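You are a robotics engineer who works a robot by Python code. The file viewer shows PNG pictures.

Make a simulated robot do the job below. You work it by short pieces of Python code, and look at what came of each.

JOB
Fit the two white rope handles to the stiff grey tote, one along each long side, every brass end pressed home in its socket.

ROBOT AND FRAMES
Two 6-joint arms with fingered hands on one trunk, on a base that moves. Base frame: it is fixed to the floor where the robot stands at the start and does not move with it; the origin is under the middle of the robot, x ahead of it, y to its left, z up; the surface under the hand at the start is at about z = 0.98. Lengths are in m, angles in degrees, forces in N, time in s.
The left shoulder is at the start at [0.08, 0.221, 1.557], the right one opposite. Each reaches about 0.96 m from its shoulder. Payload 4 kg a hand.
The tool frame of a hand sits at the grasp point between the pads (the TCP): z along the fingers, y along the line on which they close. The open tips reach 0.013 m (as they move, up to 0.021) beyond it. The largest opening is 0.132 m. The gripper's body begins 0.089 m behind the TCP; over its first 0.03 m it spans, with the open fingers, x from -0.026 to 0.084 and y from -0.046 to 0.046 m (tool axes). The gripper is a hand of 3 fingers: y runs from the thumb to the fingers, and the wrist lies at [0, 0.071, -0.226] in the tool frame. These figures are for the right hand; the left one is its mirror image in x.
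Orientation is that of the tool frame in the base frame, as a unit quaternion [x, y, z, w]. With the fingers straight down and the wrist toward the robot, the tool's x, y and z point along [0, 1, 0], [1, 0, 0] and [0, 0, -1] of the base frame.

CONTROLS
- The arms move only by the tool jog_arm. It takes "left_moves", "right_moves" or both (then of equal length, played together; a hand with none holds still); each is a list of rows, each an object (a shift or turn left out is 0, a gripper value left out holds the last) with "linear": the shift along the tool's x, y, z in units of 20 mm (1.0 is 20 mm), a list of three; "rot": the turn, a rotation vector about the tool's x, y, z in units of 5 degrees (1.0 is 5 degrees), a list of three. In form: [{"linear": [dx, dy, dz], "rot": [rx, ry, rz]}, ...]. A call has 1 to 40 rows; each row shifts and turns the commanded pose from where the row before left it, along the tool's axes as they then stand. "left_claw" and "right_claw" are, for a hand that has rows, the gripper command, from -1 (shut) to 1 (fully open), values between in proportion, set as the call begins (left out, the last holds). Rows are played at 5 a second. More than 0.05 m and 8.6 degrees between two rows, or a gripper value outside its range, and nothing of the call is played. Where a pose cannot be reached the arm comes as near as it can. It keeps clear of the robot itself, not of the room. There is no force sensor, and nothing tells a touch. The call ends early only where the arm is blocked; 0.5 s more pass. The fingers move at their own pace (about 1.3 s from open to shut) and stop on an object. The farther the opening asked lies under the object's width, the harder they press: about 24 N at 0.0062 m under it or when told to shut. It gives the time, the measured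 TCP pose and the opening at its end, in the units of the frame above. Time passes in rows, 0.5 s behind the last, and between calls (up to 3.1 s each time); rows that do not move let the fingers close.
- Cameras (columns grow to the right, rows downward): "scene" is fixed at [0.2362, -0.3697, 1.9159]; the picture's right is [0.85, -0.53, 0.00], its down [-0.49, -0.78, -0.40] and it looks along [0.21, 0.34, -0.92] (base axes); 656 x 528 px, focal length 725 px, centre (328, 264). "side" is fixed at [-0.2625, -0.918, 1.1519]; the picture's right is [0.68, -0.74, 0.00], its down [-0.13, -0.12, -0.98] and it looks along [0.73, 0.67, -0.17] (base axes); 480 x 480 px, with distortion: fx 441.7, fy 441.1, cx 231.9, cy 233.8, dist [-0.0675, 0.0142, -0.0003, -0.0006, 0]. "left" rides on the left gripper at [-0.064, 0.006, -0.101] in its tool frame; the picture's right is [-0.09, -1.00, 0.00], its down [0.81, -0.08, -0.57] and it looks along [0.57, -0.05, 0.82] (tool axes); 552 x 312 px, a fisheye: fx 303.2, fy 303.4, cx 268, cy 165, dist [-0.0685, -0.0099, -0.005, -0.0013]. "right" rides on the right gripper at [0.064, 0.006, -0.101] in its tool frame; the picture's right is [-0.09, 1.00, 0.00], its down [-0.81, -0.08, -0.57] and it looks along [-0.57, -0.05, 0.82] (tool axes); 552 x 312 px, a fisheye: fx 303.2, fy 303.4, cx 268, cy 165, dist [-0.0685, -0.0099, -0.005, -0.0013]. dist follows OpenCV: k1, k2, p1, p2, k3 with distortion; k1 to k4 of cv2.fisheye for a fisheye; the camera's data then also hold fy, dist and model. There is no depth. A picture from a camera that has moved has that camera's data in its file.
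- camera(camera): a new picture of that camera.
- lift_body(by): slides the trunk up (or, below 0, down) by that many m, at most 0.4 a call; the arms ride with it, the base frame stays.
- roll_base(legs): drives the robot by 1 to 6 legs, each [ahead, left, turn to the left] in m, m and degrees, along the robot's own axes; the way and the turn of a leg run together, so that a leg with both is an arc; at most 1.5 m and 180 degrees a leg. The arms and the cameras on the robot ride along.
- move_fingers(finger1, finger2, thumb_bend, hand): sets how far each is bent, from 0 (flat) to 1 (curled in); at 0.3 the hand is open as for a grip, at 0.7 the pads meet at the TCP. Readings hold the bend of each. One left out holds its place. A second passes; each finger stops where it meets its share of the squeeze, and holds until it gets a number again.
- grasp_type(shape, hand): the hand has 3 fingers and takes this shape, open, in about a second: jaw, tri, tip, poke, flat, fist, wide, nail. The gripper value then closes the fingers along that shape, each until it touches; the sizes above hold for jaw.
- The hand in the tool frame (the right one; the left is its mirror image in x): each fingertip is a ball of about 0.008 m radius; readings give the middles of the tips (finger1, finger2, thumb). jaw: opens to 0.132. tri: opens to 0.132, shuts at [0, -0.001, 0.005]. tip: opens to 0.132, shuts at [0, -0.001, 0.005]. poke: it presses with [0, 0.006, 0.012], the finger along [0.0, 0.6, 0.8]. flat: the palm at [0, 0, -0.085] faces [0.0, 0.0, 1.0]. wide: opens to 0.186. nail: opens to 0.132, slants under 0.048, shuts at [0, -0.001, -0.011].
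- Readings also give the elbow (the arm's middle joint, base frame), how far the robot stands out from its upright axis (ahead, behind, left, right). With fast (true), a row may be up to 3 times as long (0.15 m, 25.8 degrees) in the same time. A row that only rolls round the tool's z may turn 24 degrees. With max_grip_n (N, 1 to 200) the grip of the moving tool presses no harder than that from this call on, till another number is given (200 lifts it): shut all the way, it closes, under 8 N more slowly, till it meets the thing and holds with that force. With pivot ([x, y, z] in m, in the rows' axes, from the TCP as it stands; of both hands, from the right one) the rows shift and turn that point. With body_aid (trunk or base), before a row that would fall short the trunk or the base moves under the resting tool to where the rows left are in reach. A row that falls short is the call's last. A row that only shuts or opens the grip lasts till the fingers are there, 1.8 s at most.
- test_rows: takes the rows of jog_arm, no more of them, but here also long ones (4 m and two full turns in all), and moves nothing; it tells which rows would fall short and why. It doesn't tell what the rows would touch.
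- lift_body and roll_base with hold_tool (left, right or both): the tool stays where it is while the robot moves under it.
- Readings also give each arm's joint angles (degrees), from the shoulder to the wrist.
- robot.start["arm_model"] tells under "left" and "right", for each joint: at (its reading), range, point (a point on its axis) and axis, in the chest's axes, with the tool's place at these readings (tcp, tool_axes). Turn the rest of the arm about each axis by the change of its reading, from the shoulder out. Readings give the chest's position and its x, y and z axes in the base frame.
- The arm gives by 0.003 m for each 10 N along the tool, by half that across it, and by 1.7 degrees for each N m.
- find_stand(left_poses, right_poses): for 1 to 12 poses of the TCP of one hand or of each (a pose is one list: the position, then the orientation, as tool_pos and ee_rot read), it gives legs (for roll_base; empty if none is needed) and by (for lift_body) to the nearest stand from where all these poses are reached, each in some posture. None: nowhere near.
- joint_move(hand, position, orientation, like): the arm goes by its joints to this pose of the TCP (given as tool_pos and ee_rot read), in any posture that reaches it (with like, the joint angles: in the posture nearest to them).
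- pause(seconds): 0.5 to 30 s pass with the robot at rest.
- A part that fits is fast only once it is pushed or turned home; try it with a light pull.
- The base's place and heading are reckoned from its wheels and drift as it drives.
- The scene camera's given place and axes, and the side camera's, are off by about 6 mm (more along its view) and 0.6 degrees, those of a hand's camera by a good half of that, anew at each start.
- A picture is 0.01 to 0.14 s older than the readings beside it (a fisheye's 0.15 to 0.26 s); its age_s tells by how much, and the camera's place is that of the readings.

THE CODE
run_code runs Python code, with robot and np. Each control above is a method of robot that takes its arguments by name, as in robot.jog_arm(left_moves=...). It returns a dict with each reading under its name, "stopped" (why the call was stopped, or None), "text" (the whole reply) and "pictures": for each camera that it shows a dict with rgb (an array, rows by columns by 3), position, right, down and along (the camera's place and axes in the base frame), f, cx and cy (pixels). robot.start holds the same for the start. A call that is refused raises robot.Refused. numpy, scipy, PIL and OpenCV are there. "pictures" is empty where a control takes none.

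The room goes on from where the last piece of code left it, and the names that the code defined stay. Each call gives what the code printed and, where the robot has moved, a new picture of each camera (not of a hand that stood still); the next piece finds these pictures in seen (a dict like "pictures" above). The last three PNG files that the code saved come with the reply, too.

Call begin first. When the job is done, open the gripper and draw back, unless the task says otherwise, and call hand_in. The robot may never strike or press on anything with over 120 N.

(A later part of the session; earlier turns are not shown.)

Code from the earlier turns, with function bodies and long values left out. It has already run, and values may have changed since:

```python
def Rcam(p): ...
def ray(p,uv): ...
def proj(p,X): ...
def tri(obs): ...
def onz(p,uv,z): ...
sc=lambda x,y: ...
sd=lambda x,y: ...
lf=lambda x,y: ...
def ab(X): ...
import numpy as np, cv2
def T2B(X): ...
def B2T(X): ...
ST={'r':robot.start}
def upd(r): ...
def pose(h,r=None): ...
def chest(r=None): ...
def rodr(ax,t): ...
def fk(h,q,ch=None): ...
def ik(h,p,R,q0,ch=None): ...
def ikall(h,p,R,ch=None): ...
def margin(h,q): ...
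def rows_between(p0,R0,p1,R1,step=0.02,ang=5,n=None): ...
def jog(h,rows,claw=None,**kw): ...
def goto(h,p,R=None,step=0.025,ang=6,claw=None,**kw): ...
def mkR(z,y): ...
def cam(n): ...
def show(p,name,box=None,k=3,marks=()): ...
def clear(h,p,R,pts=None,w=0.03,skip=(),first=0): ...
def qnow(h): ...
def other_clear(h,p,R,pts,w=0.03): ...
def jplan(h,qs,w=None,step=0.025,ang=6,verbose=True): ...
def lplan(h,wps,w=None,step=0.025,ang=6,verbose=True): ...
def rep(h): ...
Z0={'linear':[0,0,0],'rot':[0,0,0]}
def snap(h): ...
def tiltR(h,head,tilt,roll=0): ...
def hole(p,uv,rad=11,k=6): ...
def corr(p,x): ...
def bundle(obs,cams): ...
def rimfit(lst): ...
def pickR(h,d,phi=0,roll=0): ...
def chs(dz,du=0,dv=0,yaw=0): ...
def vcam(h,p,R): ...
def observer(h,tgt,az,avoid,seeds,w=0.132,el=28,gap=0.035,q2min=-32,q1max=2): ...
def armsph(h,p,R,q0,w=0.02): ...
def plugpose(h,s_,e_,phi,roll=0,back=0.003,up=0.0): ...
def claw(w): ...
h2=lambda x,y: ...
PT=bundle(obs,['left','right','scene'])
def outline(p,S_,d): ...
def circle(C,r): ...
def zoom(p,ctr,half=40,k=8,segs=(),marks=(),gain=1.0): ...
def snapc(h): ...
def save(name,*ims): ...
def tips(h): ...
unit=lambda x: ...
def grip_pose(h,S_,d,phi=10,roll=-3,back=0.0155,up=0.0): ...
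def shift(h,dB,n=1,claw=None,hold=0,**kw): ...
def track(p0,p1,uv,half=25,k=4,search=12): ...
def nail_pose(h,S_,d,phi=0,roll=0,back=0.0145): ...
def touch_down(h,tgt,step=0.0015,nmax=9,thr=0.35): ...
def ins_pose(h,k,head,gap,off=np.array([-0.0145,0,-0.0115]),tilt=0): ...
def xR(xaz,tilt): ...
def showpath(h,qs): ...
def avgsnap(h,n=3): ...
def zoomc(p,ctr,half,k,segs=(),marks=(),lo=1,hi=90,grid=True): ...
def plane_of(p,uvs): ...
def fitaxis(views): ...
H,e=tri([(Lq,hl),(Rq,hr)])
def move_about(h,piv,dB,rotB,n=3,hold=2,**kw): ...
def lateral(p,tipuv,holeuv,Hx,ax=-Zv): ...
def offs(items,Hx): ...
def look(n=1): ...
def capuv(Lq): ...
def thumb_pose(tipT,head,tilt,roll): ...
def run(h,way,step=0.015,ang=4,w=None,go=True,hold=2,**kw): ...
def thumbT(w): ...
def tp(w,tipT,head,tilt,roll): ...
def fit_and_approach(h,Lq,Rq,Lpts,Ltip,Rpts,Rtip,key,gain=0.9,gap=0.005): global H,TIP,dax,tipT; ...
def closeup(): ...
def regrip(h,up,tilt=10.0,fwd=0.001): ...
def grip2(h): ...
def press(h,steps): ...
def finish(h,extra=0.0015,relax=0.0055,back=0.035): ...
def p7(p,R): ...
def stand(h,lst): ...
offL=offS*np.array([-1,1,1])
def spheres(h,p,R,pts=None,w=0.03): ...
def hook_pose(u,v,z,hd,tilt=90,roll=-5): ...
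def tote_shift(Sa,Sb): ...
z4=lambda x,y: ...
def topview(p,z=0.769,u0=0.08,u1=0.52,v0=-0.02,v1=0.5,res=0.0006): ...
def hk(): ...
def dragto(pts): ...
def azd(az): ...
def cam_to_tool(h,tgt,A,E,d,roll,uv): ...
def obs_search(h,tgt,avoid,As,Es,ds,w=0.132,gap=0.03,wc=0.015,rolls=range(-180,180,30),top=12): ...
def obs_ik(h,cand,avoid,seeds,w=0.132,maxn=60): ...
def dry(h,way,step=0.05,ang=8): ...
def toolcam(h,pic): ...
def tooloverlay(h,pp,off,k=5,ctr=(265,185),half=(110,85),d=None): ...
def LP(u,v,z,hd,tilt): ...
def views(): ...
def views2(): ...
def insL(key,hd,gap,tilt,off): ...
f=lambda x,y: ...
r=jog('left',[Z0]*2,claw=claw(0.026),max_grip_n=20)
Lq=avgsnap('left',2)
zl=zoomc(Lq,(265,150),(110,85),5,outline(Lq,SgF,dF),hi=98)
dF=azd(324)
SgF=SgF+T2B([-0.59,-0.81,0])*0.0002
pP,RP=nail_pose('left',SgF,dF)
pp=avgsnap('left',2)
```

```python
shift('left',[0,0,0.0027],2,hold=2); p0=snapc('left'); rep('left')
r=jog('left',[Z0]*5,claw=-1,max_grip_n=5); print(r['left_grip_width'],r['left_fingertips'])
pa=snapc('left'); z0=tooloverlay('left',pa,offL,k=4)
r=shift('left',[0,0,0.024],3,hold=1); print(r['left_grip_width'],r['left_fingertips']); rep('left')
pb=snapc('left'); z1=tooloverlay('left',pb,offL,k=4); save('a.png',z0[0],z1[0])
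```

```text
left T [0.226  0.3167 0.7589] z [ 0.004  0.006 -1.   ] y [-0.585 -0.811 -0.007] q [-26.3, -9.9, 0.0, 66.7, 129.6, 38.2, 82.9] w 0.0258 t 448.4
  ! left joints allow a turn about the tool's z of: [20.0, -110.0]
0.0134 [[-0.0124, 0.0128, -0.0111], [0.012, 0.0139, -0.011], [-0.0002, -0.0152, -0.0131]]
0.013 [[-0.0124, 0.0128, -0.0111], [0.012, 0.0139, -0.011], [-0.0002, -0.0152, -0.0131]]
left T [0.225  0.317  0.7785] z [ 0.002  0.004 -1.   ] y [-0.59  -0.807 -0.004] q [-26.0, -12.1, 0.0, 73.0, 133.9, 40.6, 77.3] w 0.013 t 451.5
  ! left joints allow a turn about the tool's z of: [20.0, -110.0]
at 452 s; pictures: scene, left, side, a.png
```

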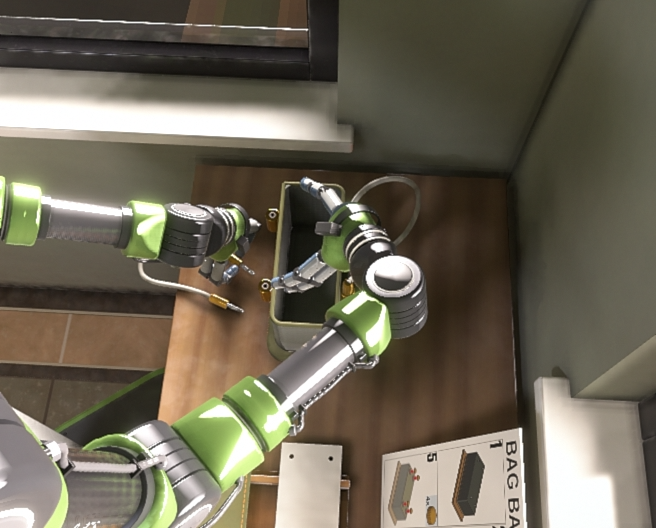

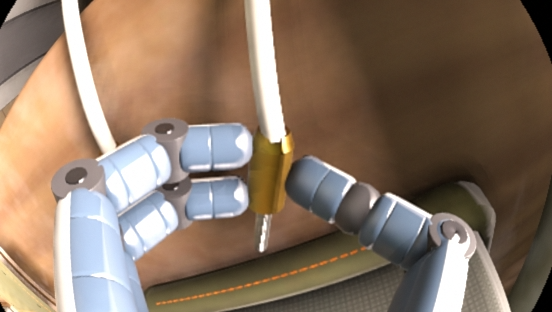

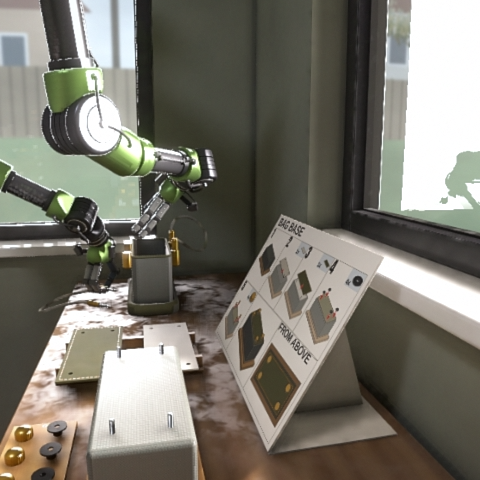

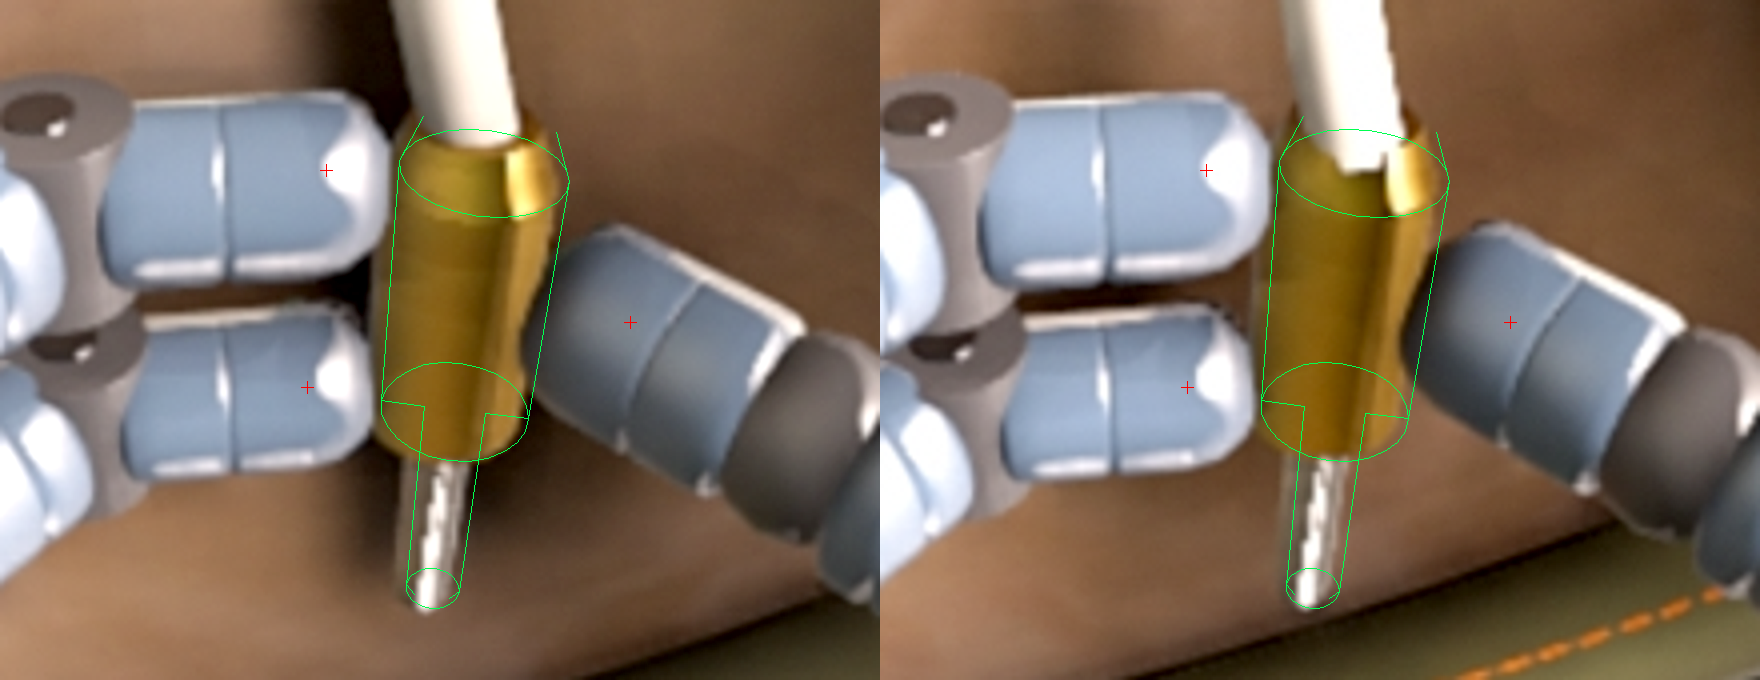

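```python
p,R=pose('left')
ok=run('left',[(p+T2B([-0.005,-0.003,0.06]),R),LP(0.205,0.305,0.925,115,60),LP(0.225,0.32,0.97,80,25)],step=0.018,ang=5,hold=1)
save('a.png',views2())
```

```text
rows 23 ikerr 0.0 maxdq 4.1 margin 23.3 clear (0.0167, 'sR2', 10) at 6 other 0.057 qend [-63. -22.   0.  93. 102.  63.  30.]
left T [0.2245 0.3187 0.9697] z [ 0.155  0.89  -0.429] y [-0.986  0.168 -0.006] q [-63.0, -22.7, 0.0, 92.8, 101.7, 62.8, 30.3] w 0.0129 t 456.6
  ! left joints allow a turn about the tool's z of: [130.0, -90.0]
at 457 s; pictures: scene, left, side, a.png
```

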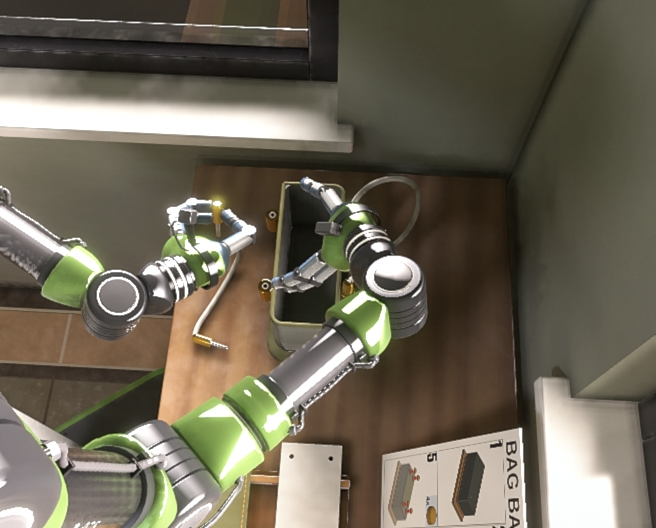

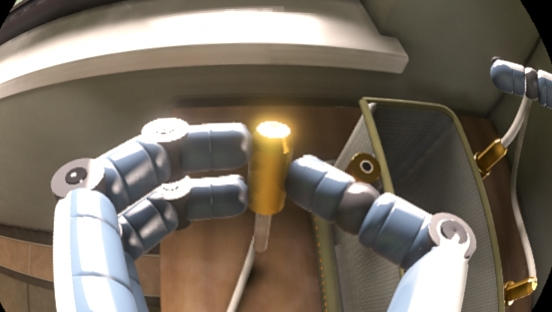

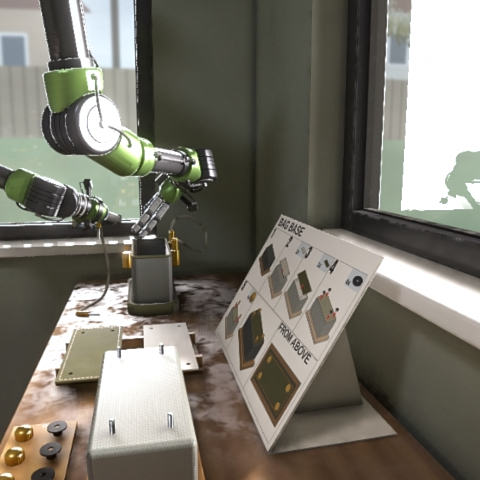

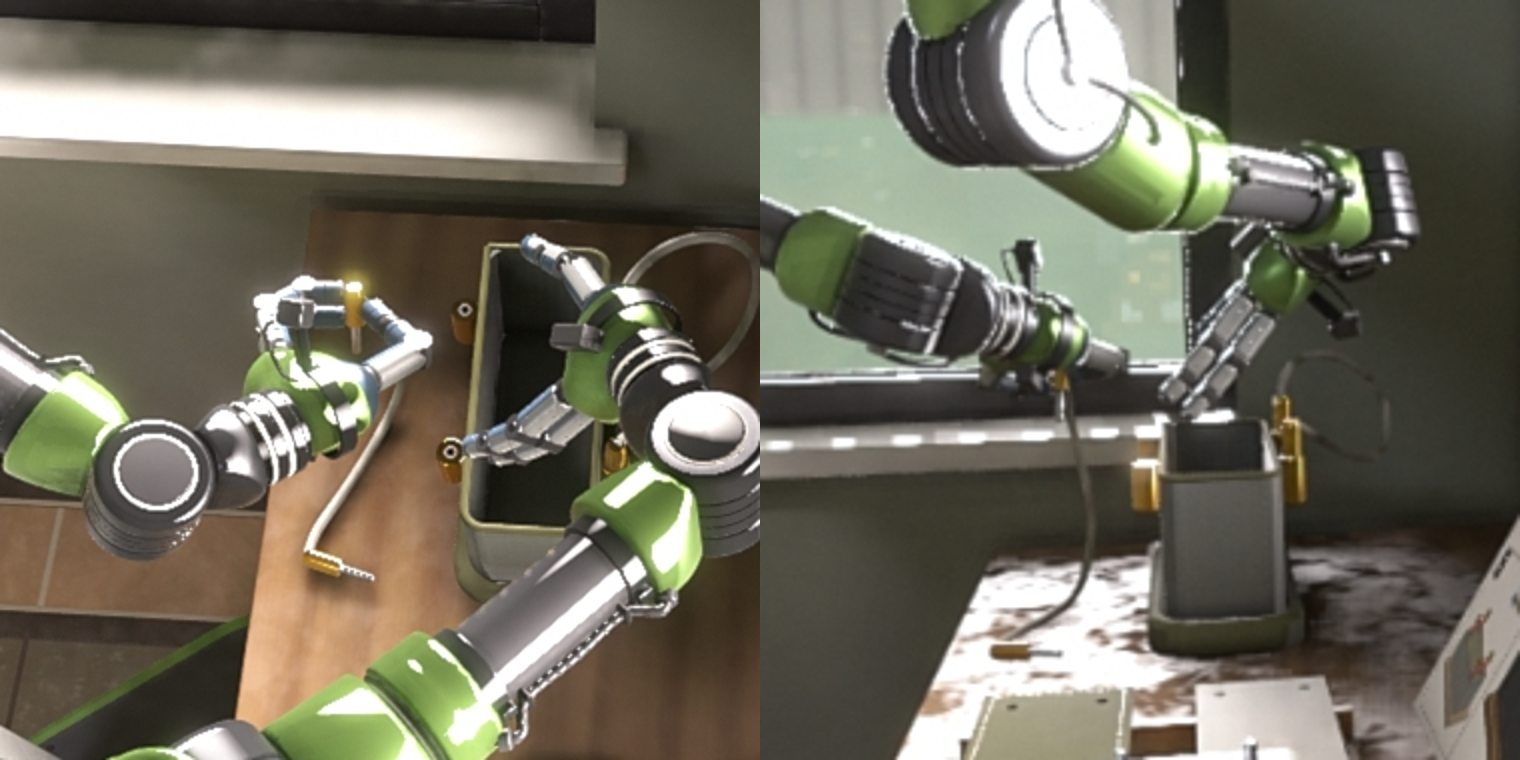

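```python
Rq=avgsnap('right',2); Sc=avgsnap('scene',2); Sd=avgsnap('side',2); p,R=pose('left')
X=p+R@np.array([0,0,-0.011])
save('a.png',zoomc(Rq,X+[0,0,-0.02],(70,70),6,hi=97)[0],zoomc(Sc,T2B([0.175,0.2,0.77]),(40,42),10,hi=99)[0]); save('b.png',Rq['rgb'],zoomc(Sd,T2B([0.2,0.25,0.86]),(50,70),6,hi=99)[0])
```

```text
at 458 s; pictures: a.png, b.png
```

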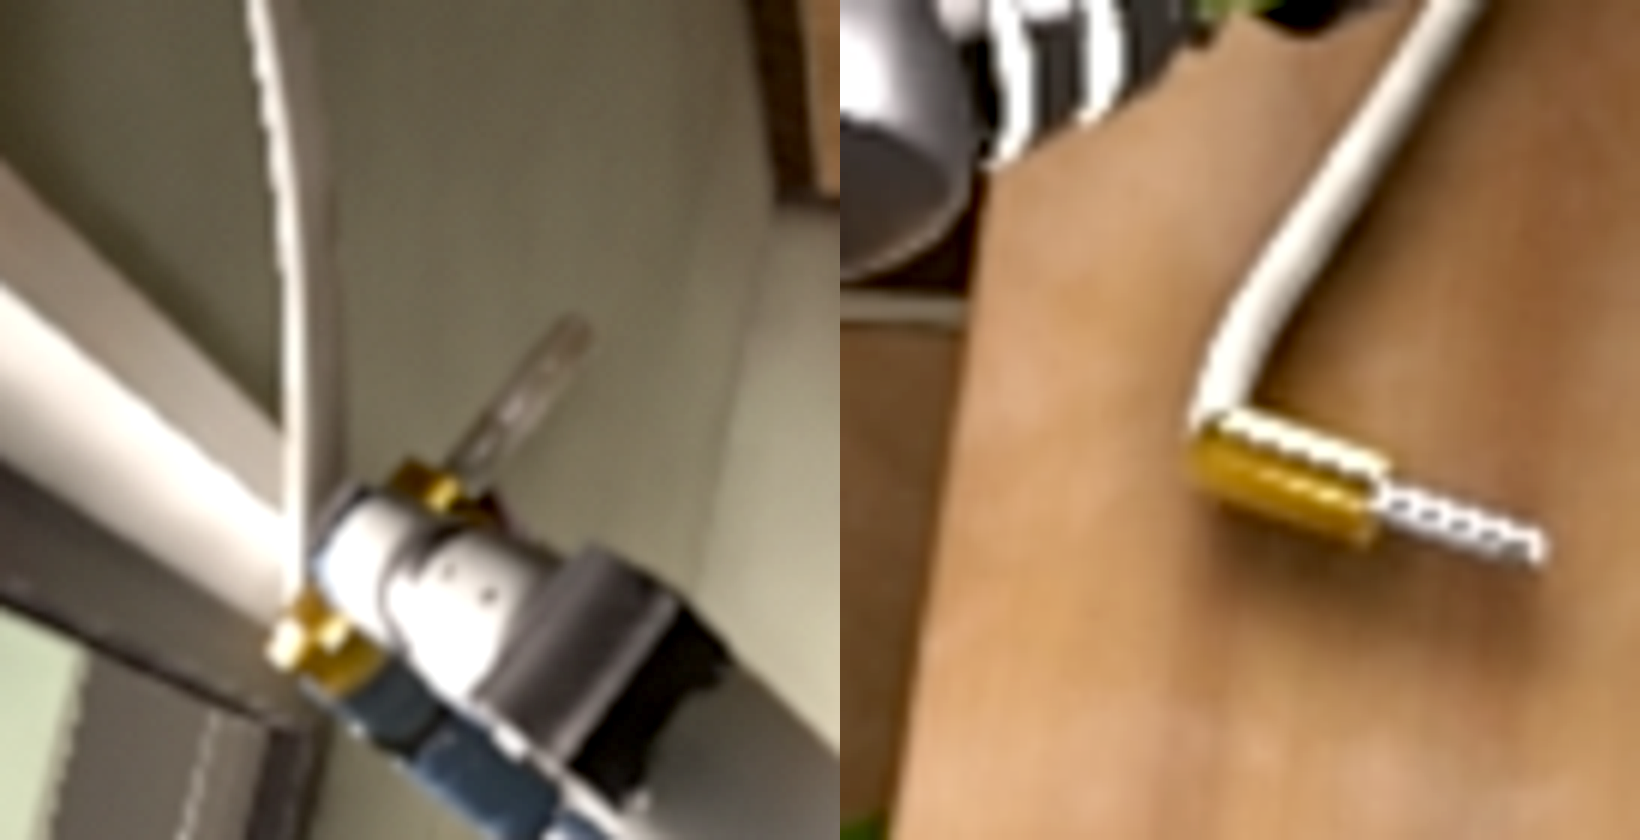

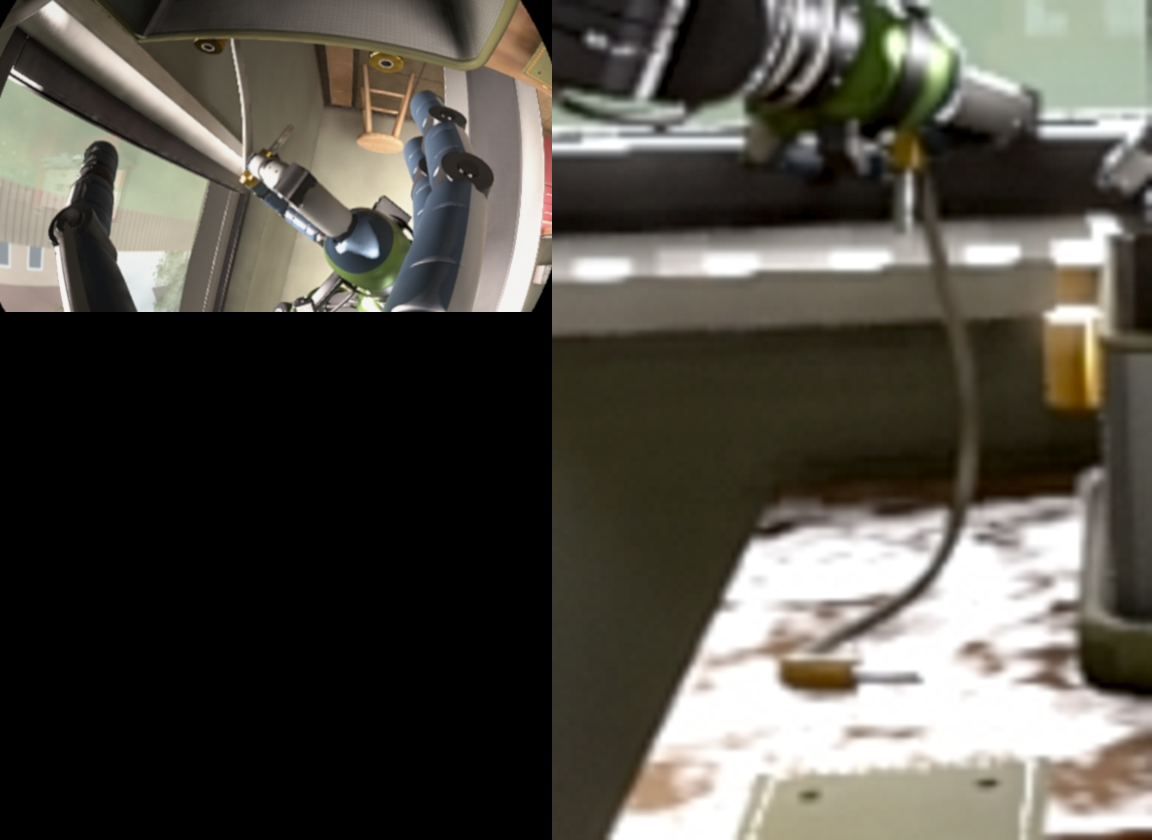

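```python
HD=58
def atS(key,d,hd,gap,tilt):
    p_,R_=insL(key,hd,gap,tilt,offL); return p_+T2B([d[0],d[1],0]),R_
way=[atS('R2',(-0.035,0.02),72,0.047,15),atS('R2',(-0.008,0.022),64,0.046,8),atS('R2',(0,0.0),HD,0.043,0)]
if run('left',way,step=0.008,ang=3,hold=2):
    Lq=avgsnap('left',2); Rq=avgsnap('right',2)
    zl=zoomc(Lq,(265,225),(50,70),7,[circle(PT['R2'],0.0033)],hi=95); zr=zoomc(Rq,PT['R2']+[0,0,0.025],(45,49),10,[circle(PT['R2'],0.0033)],hi=92); save('a.png',zl[0],zr[0]); save('b.png',views2())
```

```text
rows 17 ikerr 0.0 maxdq 6.2 margin 43.8 clear (0.0354, 'sR1', 12) at 16 other 0.03 qend [-43. -16.   0.  68.  41.  46.  59.]
left T [0.3064 0.3526 0.9666] z [0.533 0.846 0.004] y [-0.846  0.533  0.004] q [-42.8, -15.6, 0.0, 67.6, 40.0, 45.8, 59.2] w 0.0129 t 461.6
  ! left joints allow a turn about the tool's z of: [190.0, -80.0]
at 462 s; pictures: scene, left, side, a.png, b.png
```

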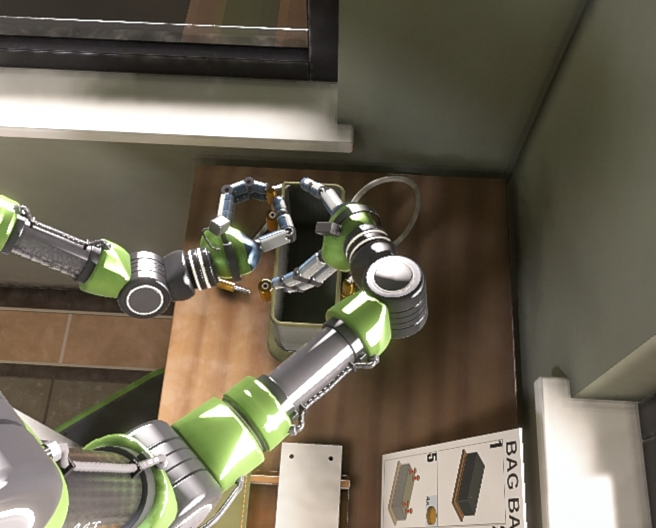

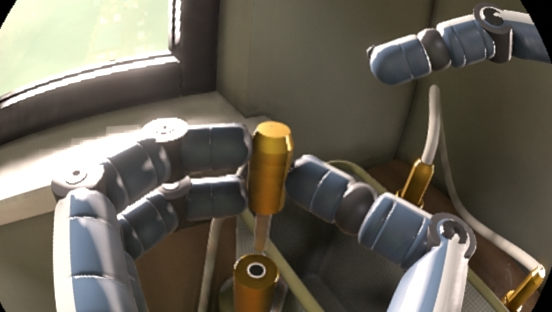

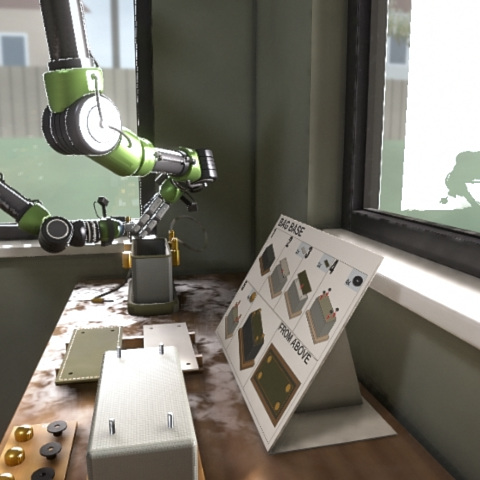

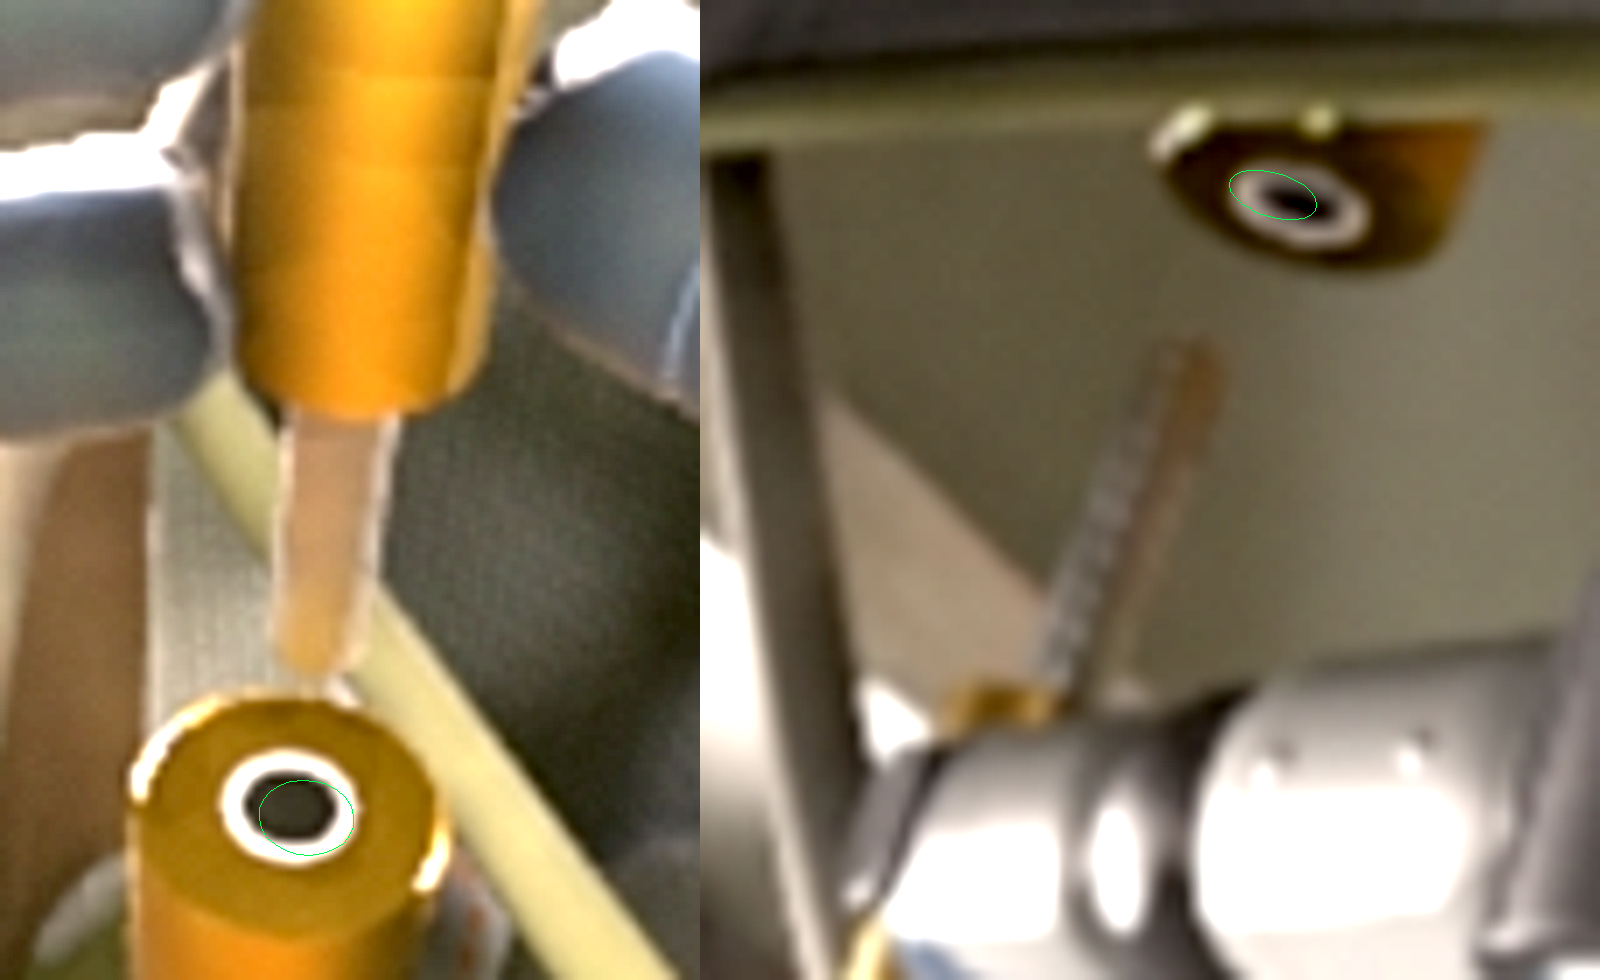

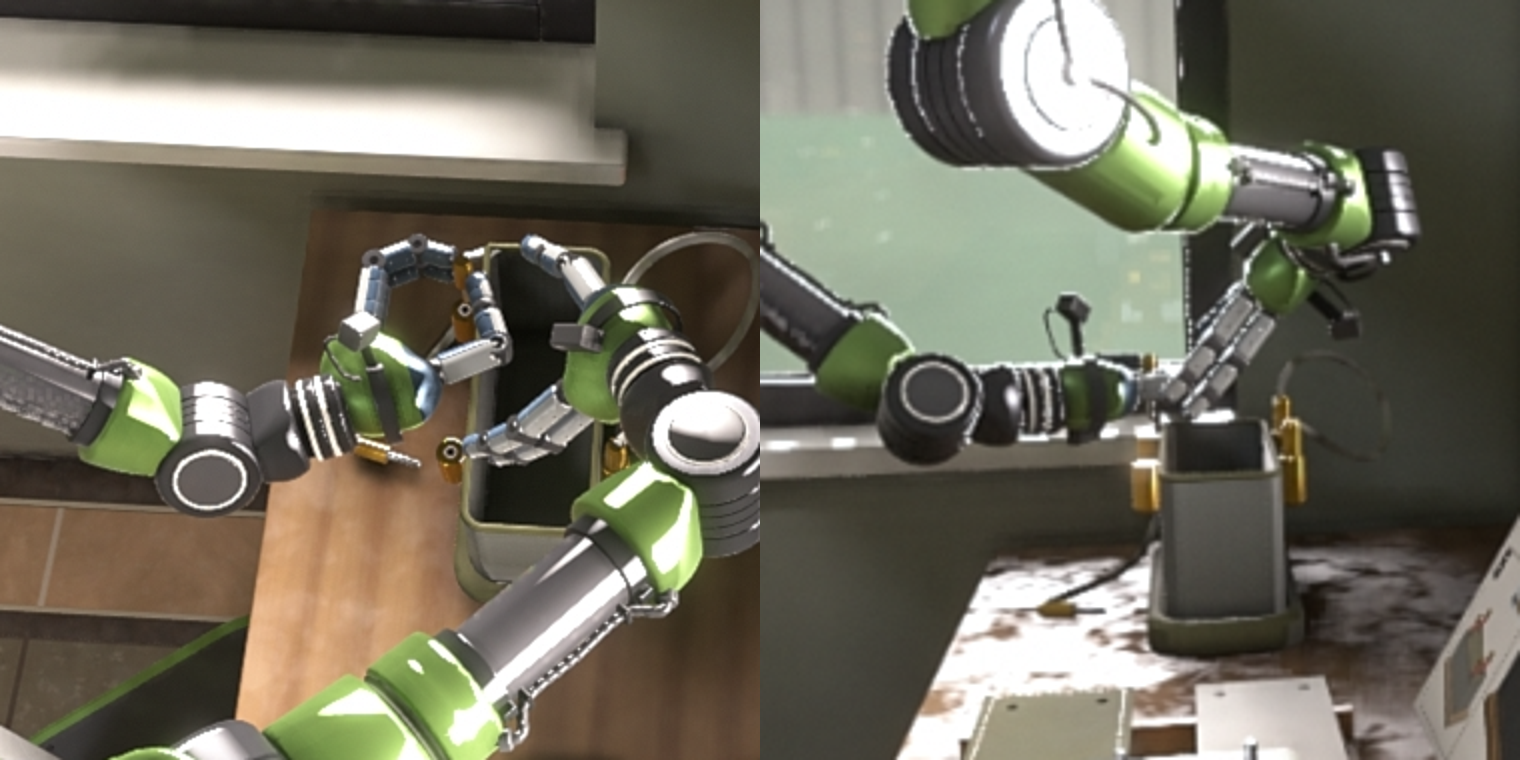

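```python
fl,fr=zl[1],zr[1]
fit_and_approach('left',Lq,Rq,[fl(341,430),fl(320,640)],fl(316,657),[fr(377,685),fr(490,370)],fr(492,350),'R2')
def closeupL(n=2):
    Lq=avgsnap('left',n); Rq=avgsnap('right',n)
    zl=zoomc(Lq,(260,243),(35,48),10,hi=95); zr=zoomc(Rq,H+[0,0,0.012],(30,34),14,hi=95); save('a.png',zl[0],zr[0]); return Lq,Rq,zl,zr
Lq,Rq,zl,zr=closeupL()
```

```text
axis T [ 0.0066 -0.003  -1.    ] tool [ 0.9999 -0.0107 -0.0027] tip [0.2997 0.3444 0.9251] [0.0009 0.0009] tool [ 0.0415  0.0012 -0.0106]
hole [0.2975 0.3424 0.9112] [0.0011 0.0011] to go [-0.0022 -0.002  -0.0139] [255.9283 269.87  ] [207.0725  46.7776]
turn deg 0.37291379912255446
left T [0.3039 0.3494 0.9592] z [ 0.533  0.846 -0.003] y [-0.846  0.533  0.011] q [-43.6, -15.0, 0.0, 65.7, 40.5, 46.6, 59.4] w 0.0129 t 463.8
  ! left joints allow a turn about the tool's z of: [190.0, -70.0]
at 464 s; pictures: scene, left, side, a.png
```

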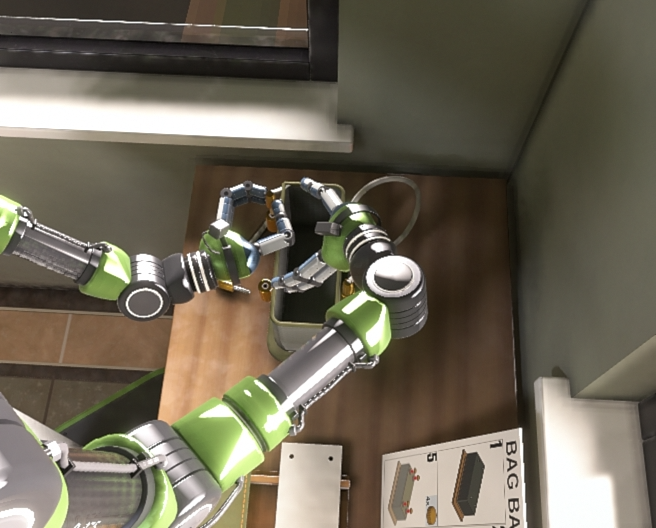

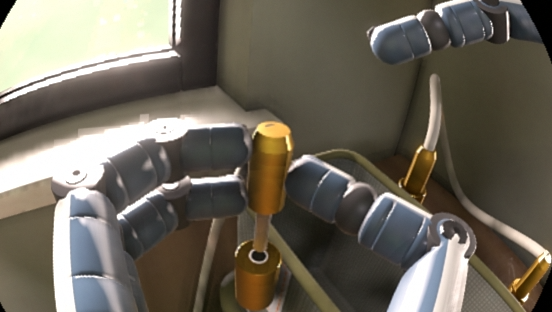

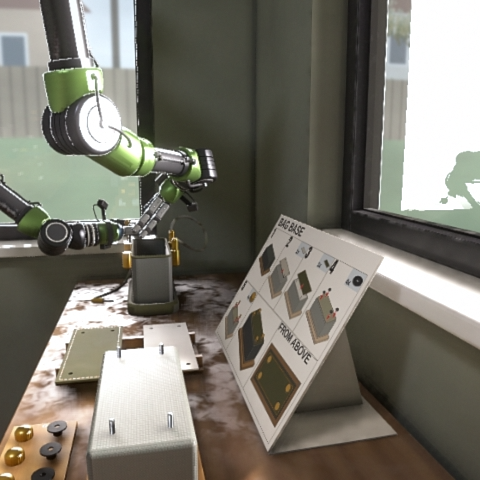

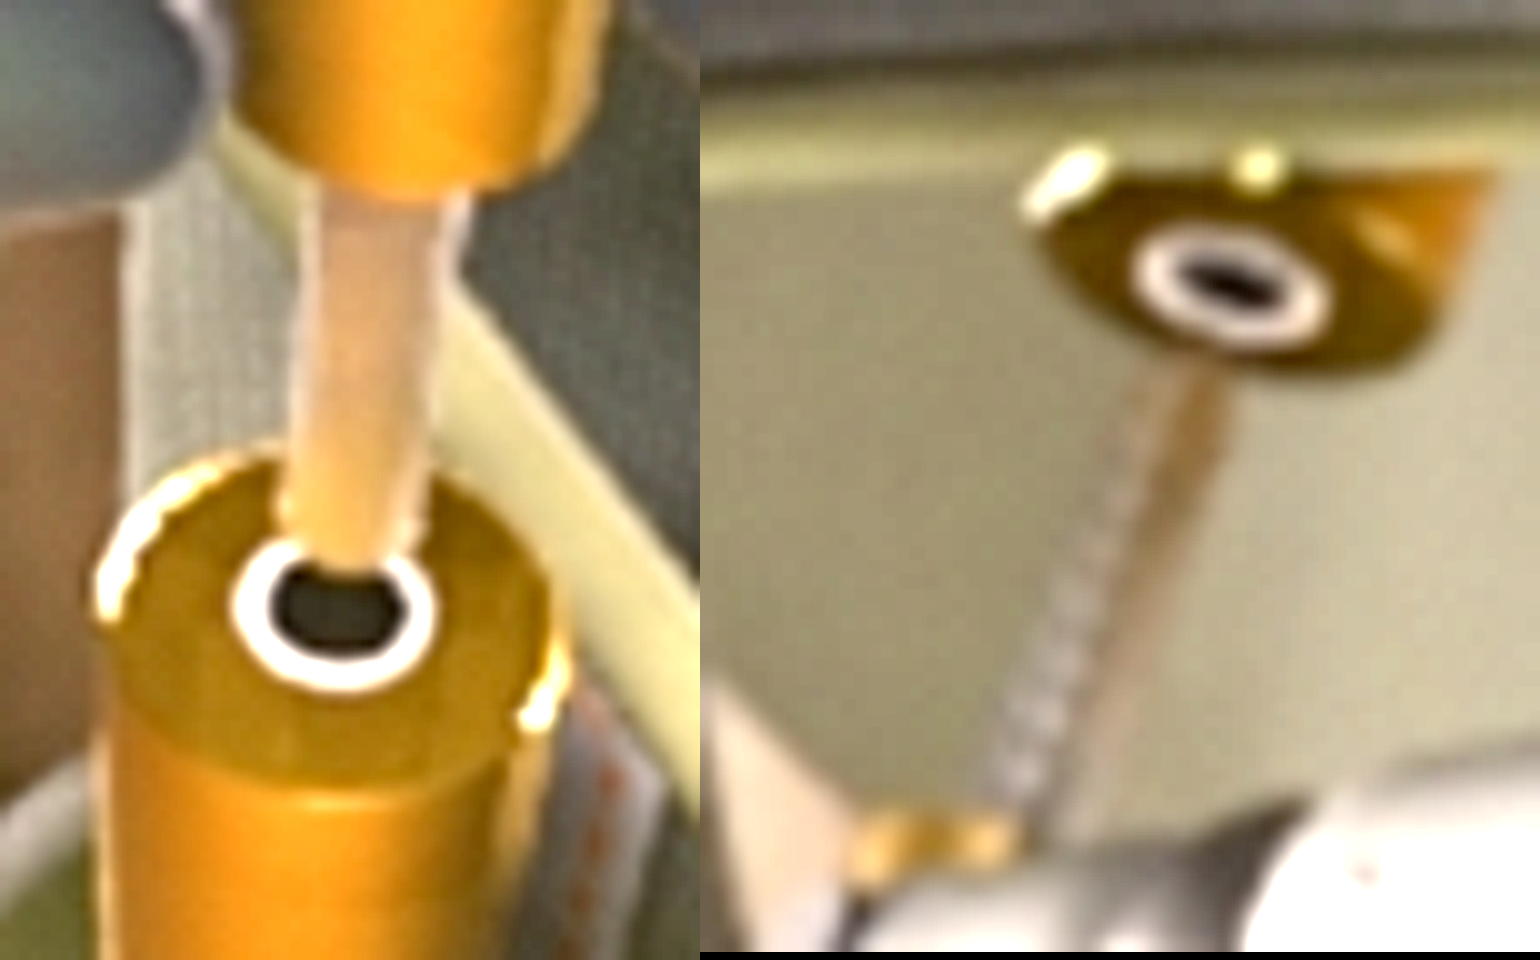

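```python
fl,fr=zl[1],zr[1]
dd=offs([(Lq,fl(350,520),fl(336,606)),(Rq,fr(478,400),fr(530,284))],H)
shift('left',dd+np.array([0,0,-0.004]),2,hold=1); L1,R1_,z1,z2=closeupL(1); i1=np.hstack([z1[0][:952],z2[0]])
shift('left',[0,0,-0.005],2,hold=1); Lq,Rq,zl,zr=closeupL(1); save('b.png',i1); rep('left')
```

```text
lateral errs mm [0.26 0.34] move T mm [-0.41 -0.12  0.  ]
left T [0.3042 0.3494 0.9502] z [ 0.534  0.846 -0.002] y [-0.846  0.534  0.009] q [-43.5, -13.9, 0.0, 62.8, 39.4, 48.0, 61.0] w 0.0129 t 465.5
  ! left joints allow a turn about the tool's z of: [190.0, -60.0]
at 466 s; pictures: scene, left, side, a.png, b.png
```

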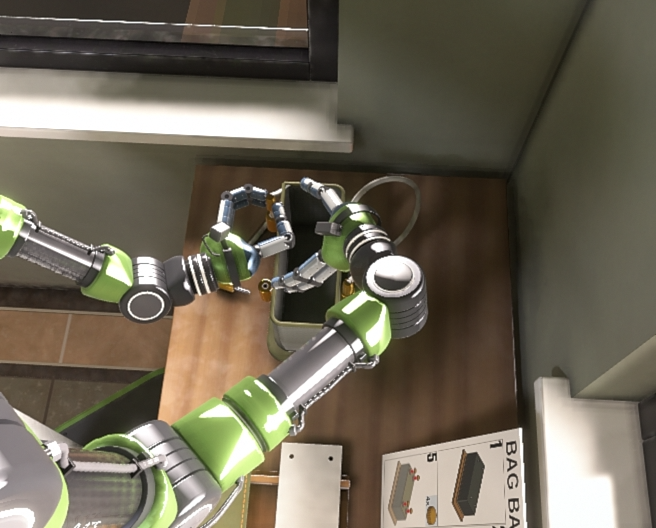

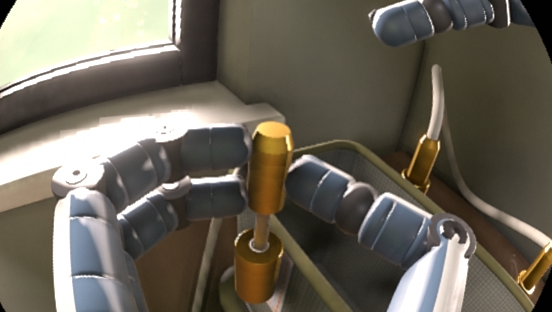

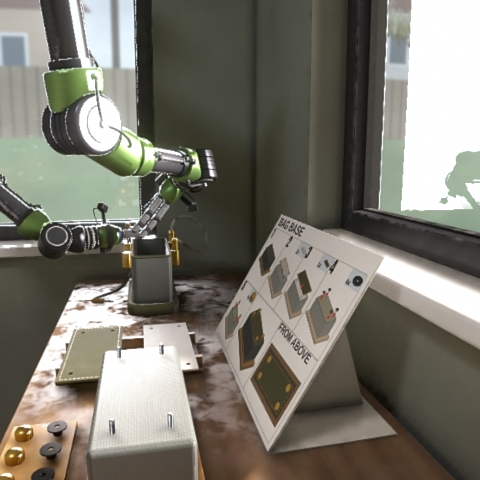

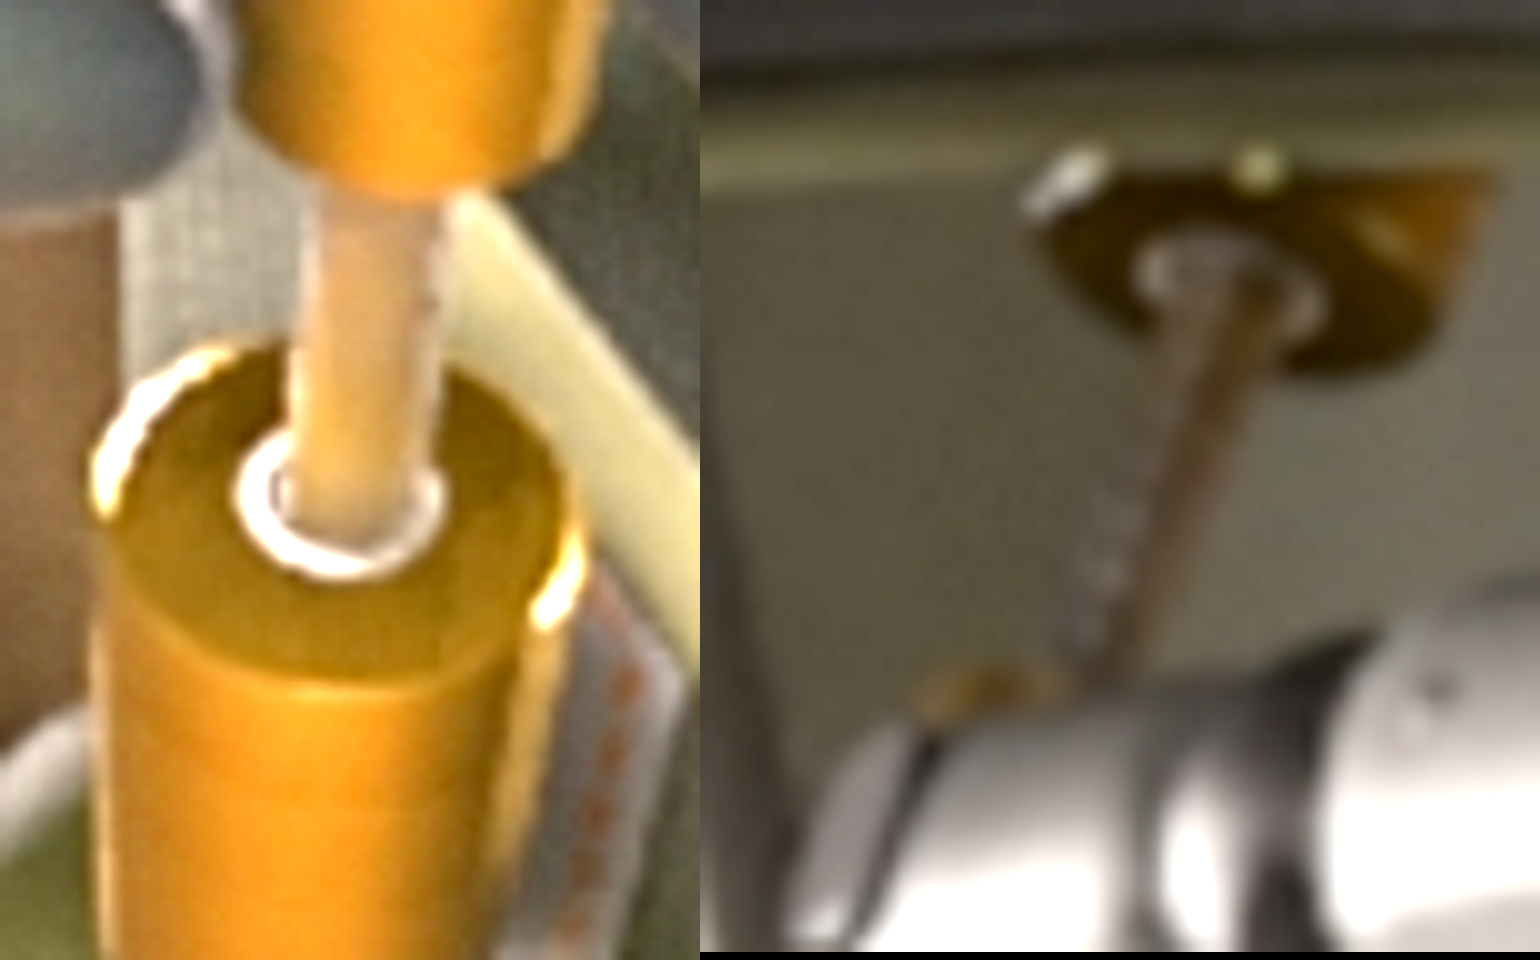

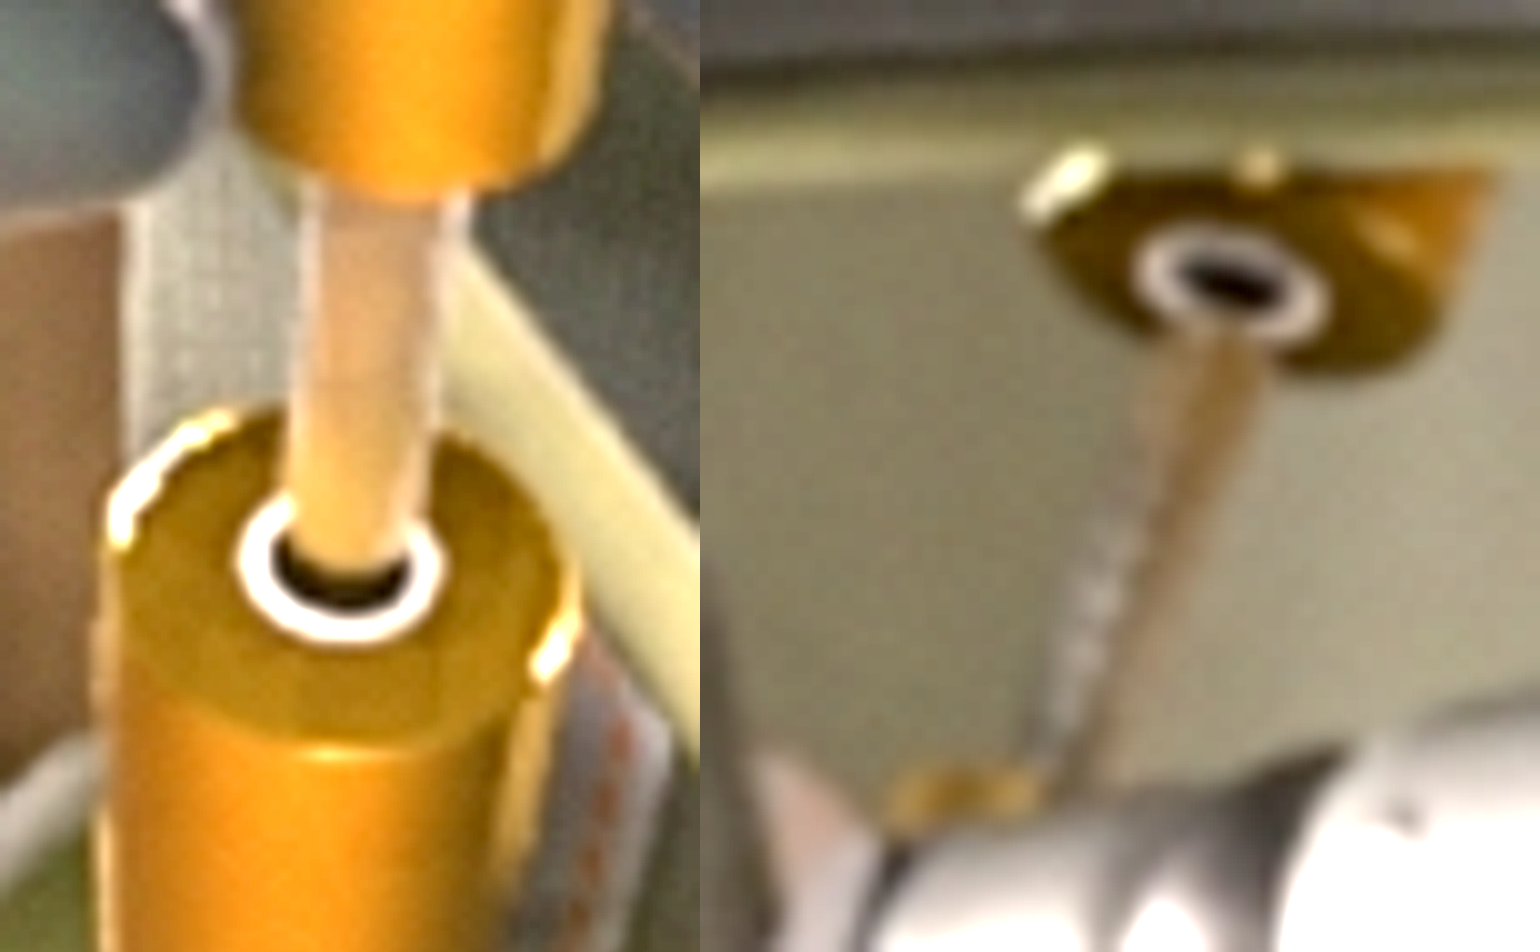

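```python
def lookL(n=1):
    Lq=avgsnap('left',n); Rq=avgsnap('right',n)
    b_=zoomc(Rq,H+[0,0,0.018],(35,40),6,hi=95)[0][::-1,::-1]
    return Lq,Rq,np.vstack([zoomc(Lq,(265,190),(52,80),4,hi=97)[0],b_[:,:416]])
def pressL(steps):
    ims=[]
    for dz in steps:
        shift('left',[0,0,-dz],2,hold=1); Lq,Rq,im=lookL(); ims.append(im); print(dz,B2T(pose('left')[0]),ST['r']['left_grip_width'],ST['r']['left_fingertips'])
    return ims
save('a.png',*pressL([0.004,0.004,0.003]))
```

```text
0.004 [0.3027 0.3501 0.9467] 0.0129 [[-0.0124, 0.0128, -0.0111], [0.012, 0.0139, -0.011], [-0.0002, -0.0152, -0.0131]]
0.004 [0.3025 0.3507 0.9437] 0.0129 [[-0.0124, 0.0128, -0.0111], [0.012, 0.0139, -0.011], [-0.0002, -0.0152, -0.0131]]
0.003 [0.3016 0.3511 0.9399] 0.0124 [[-0.0124, 0.0128, -0.0111], [0.012, 0.0139, -0.011], [-0.0002, -0.0152, -0.0131]]
at 468 s; pictures: scene, left, side, a.png
```

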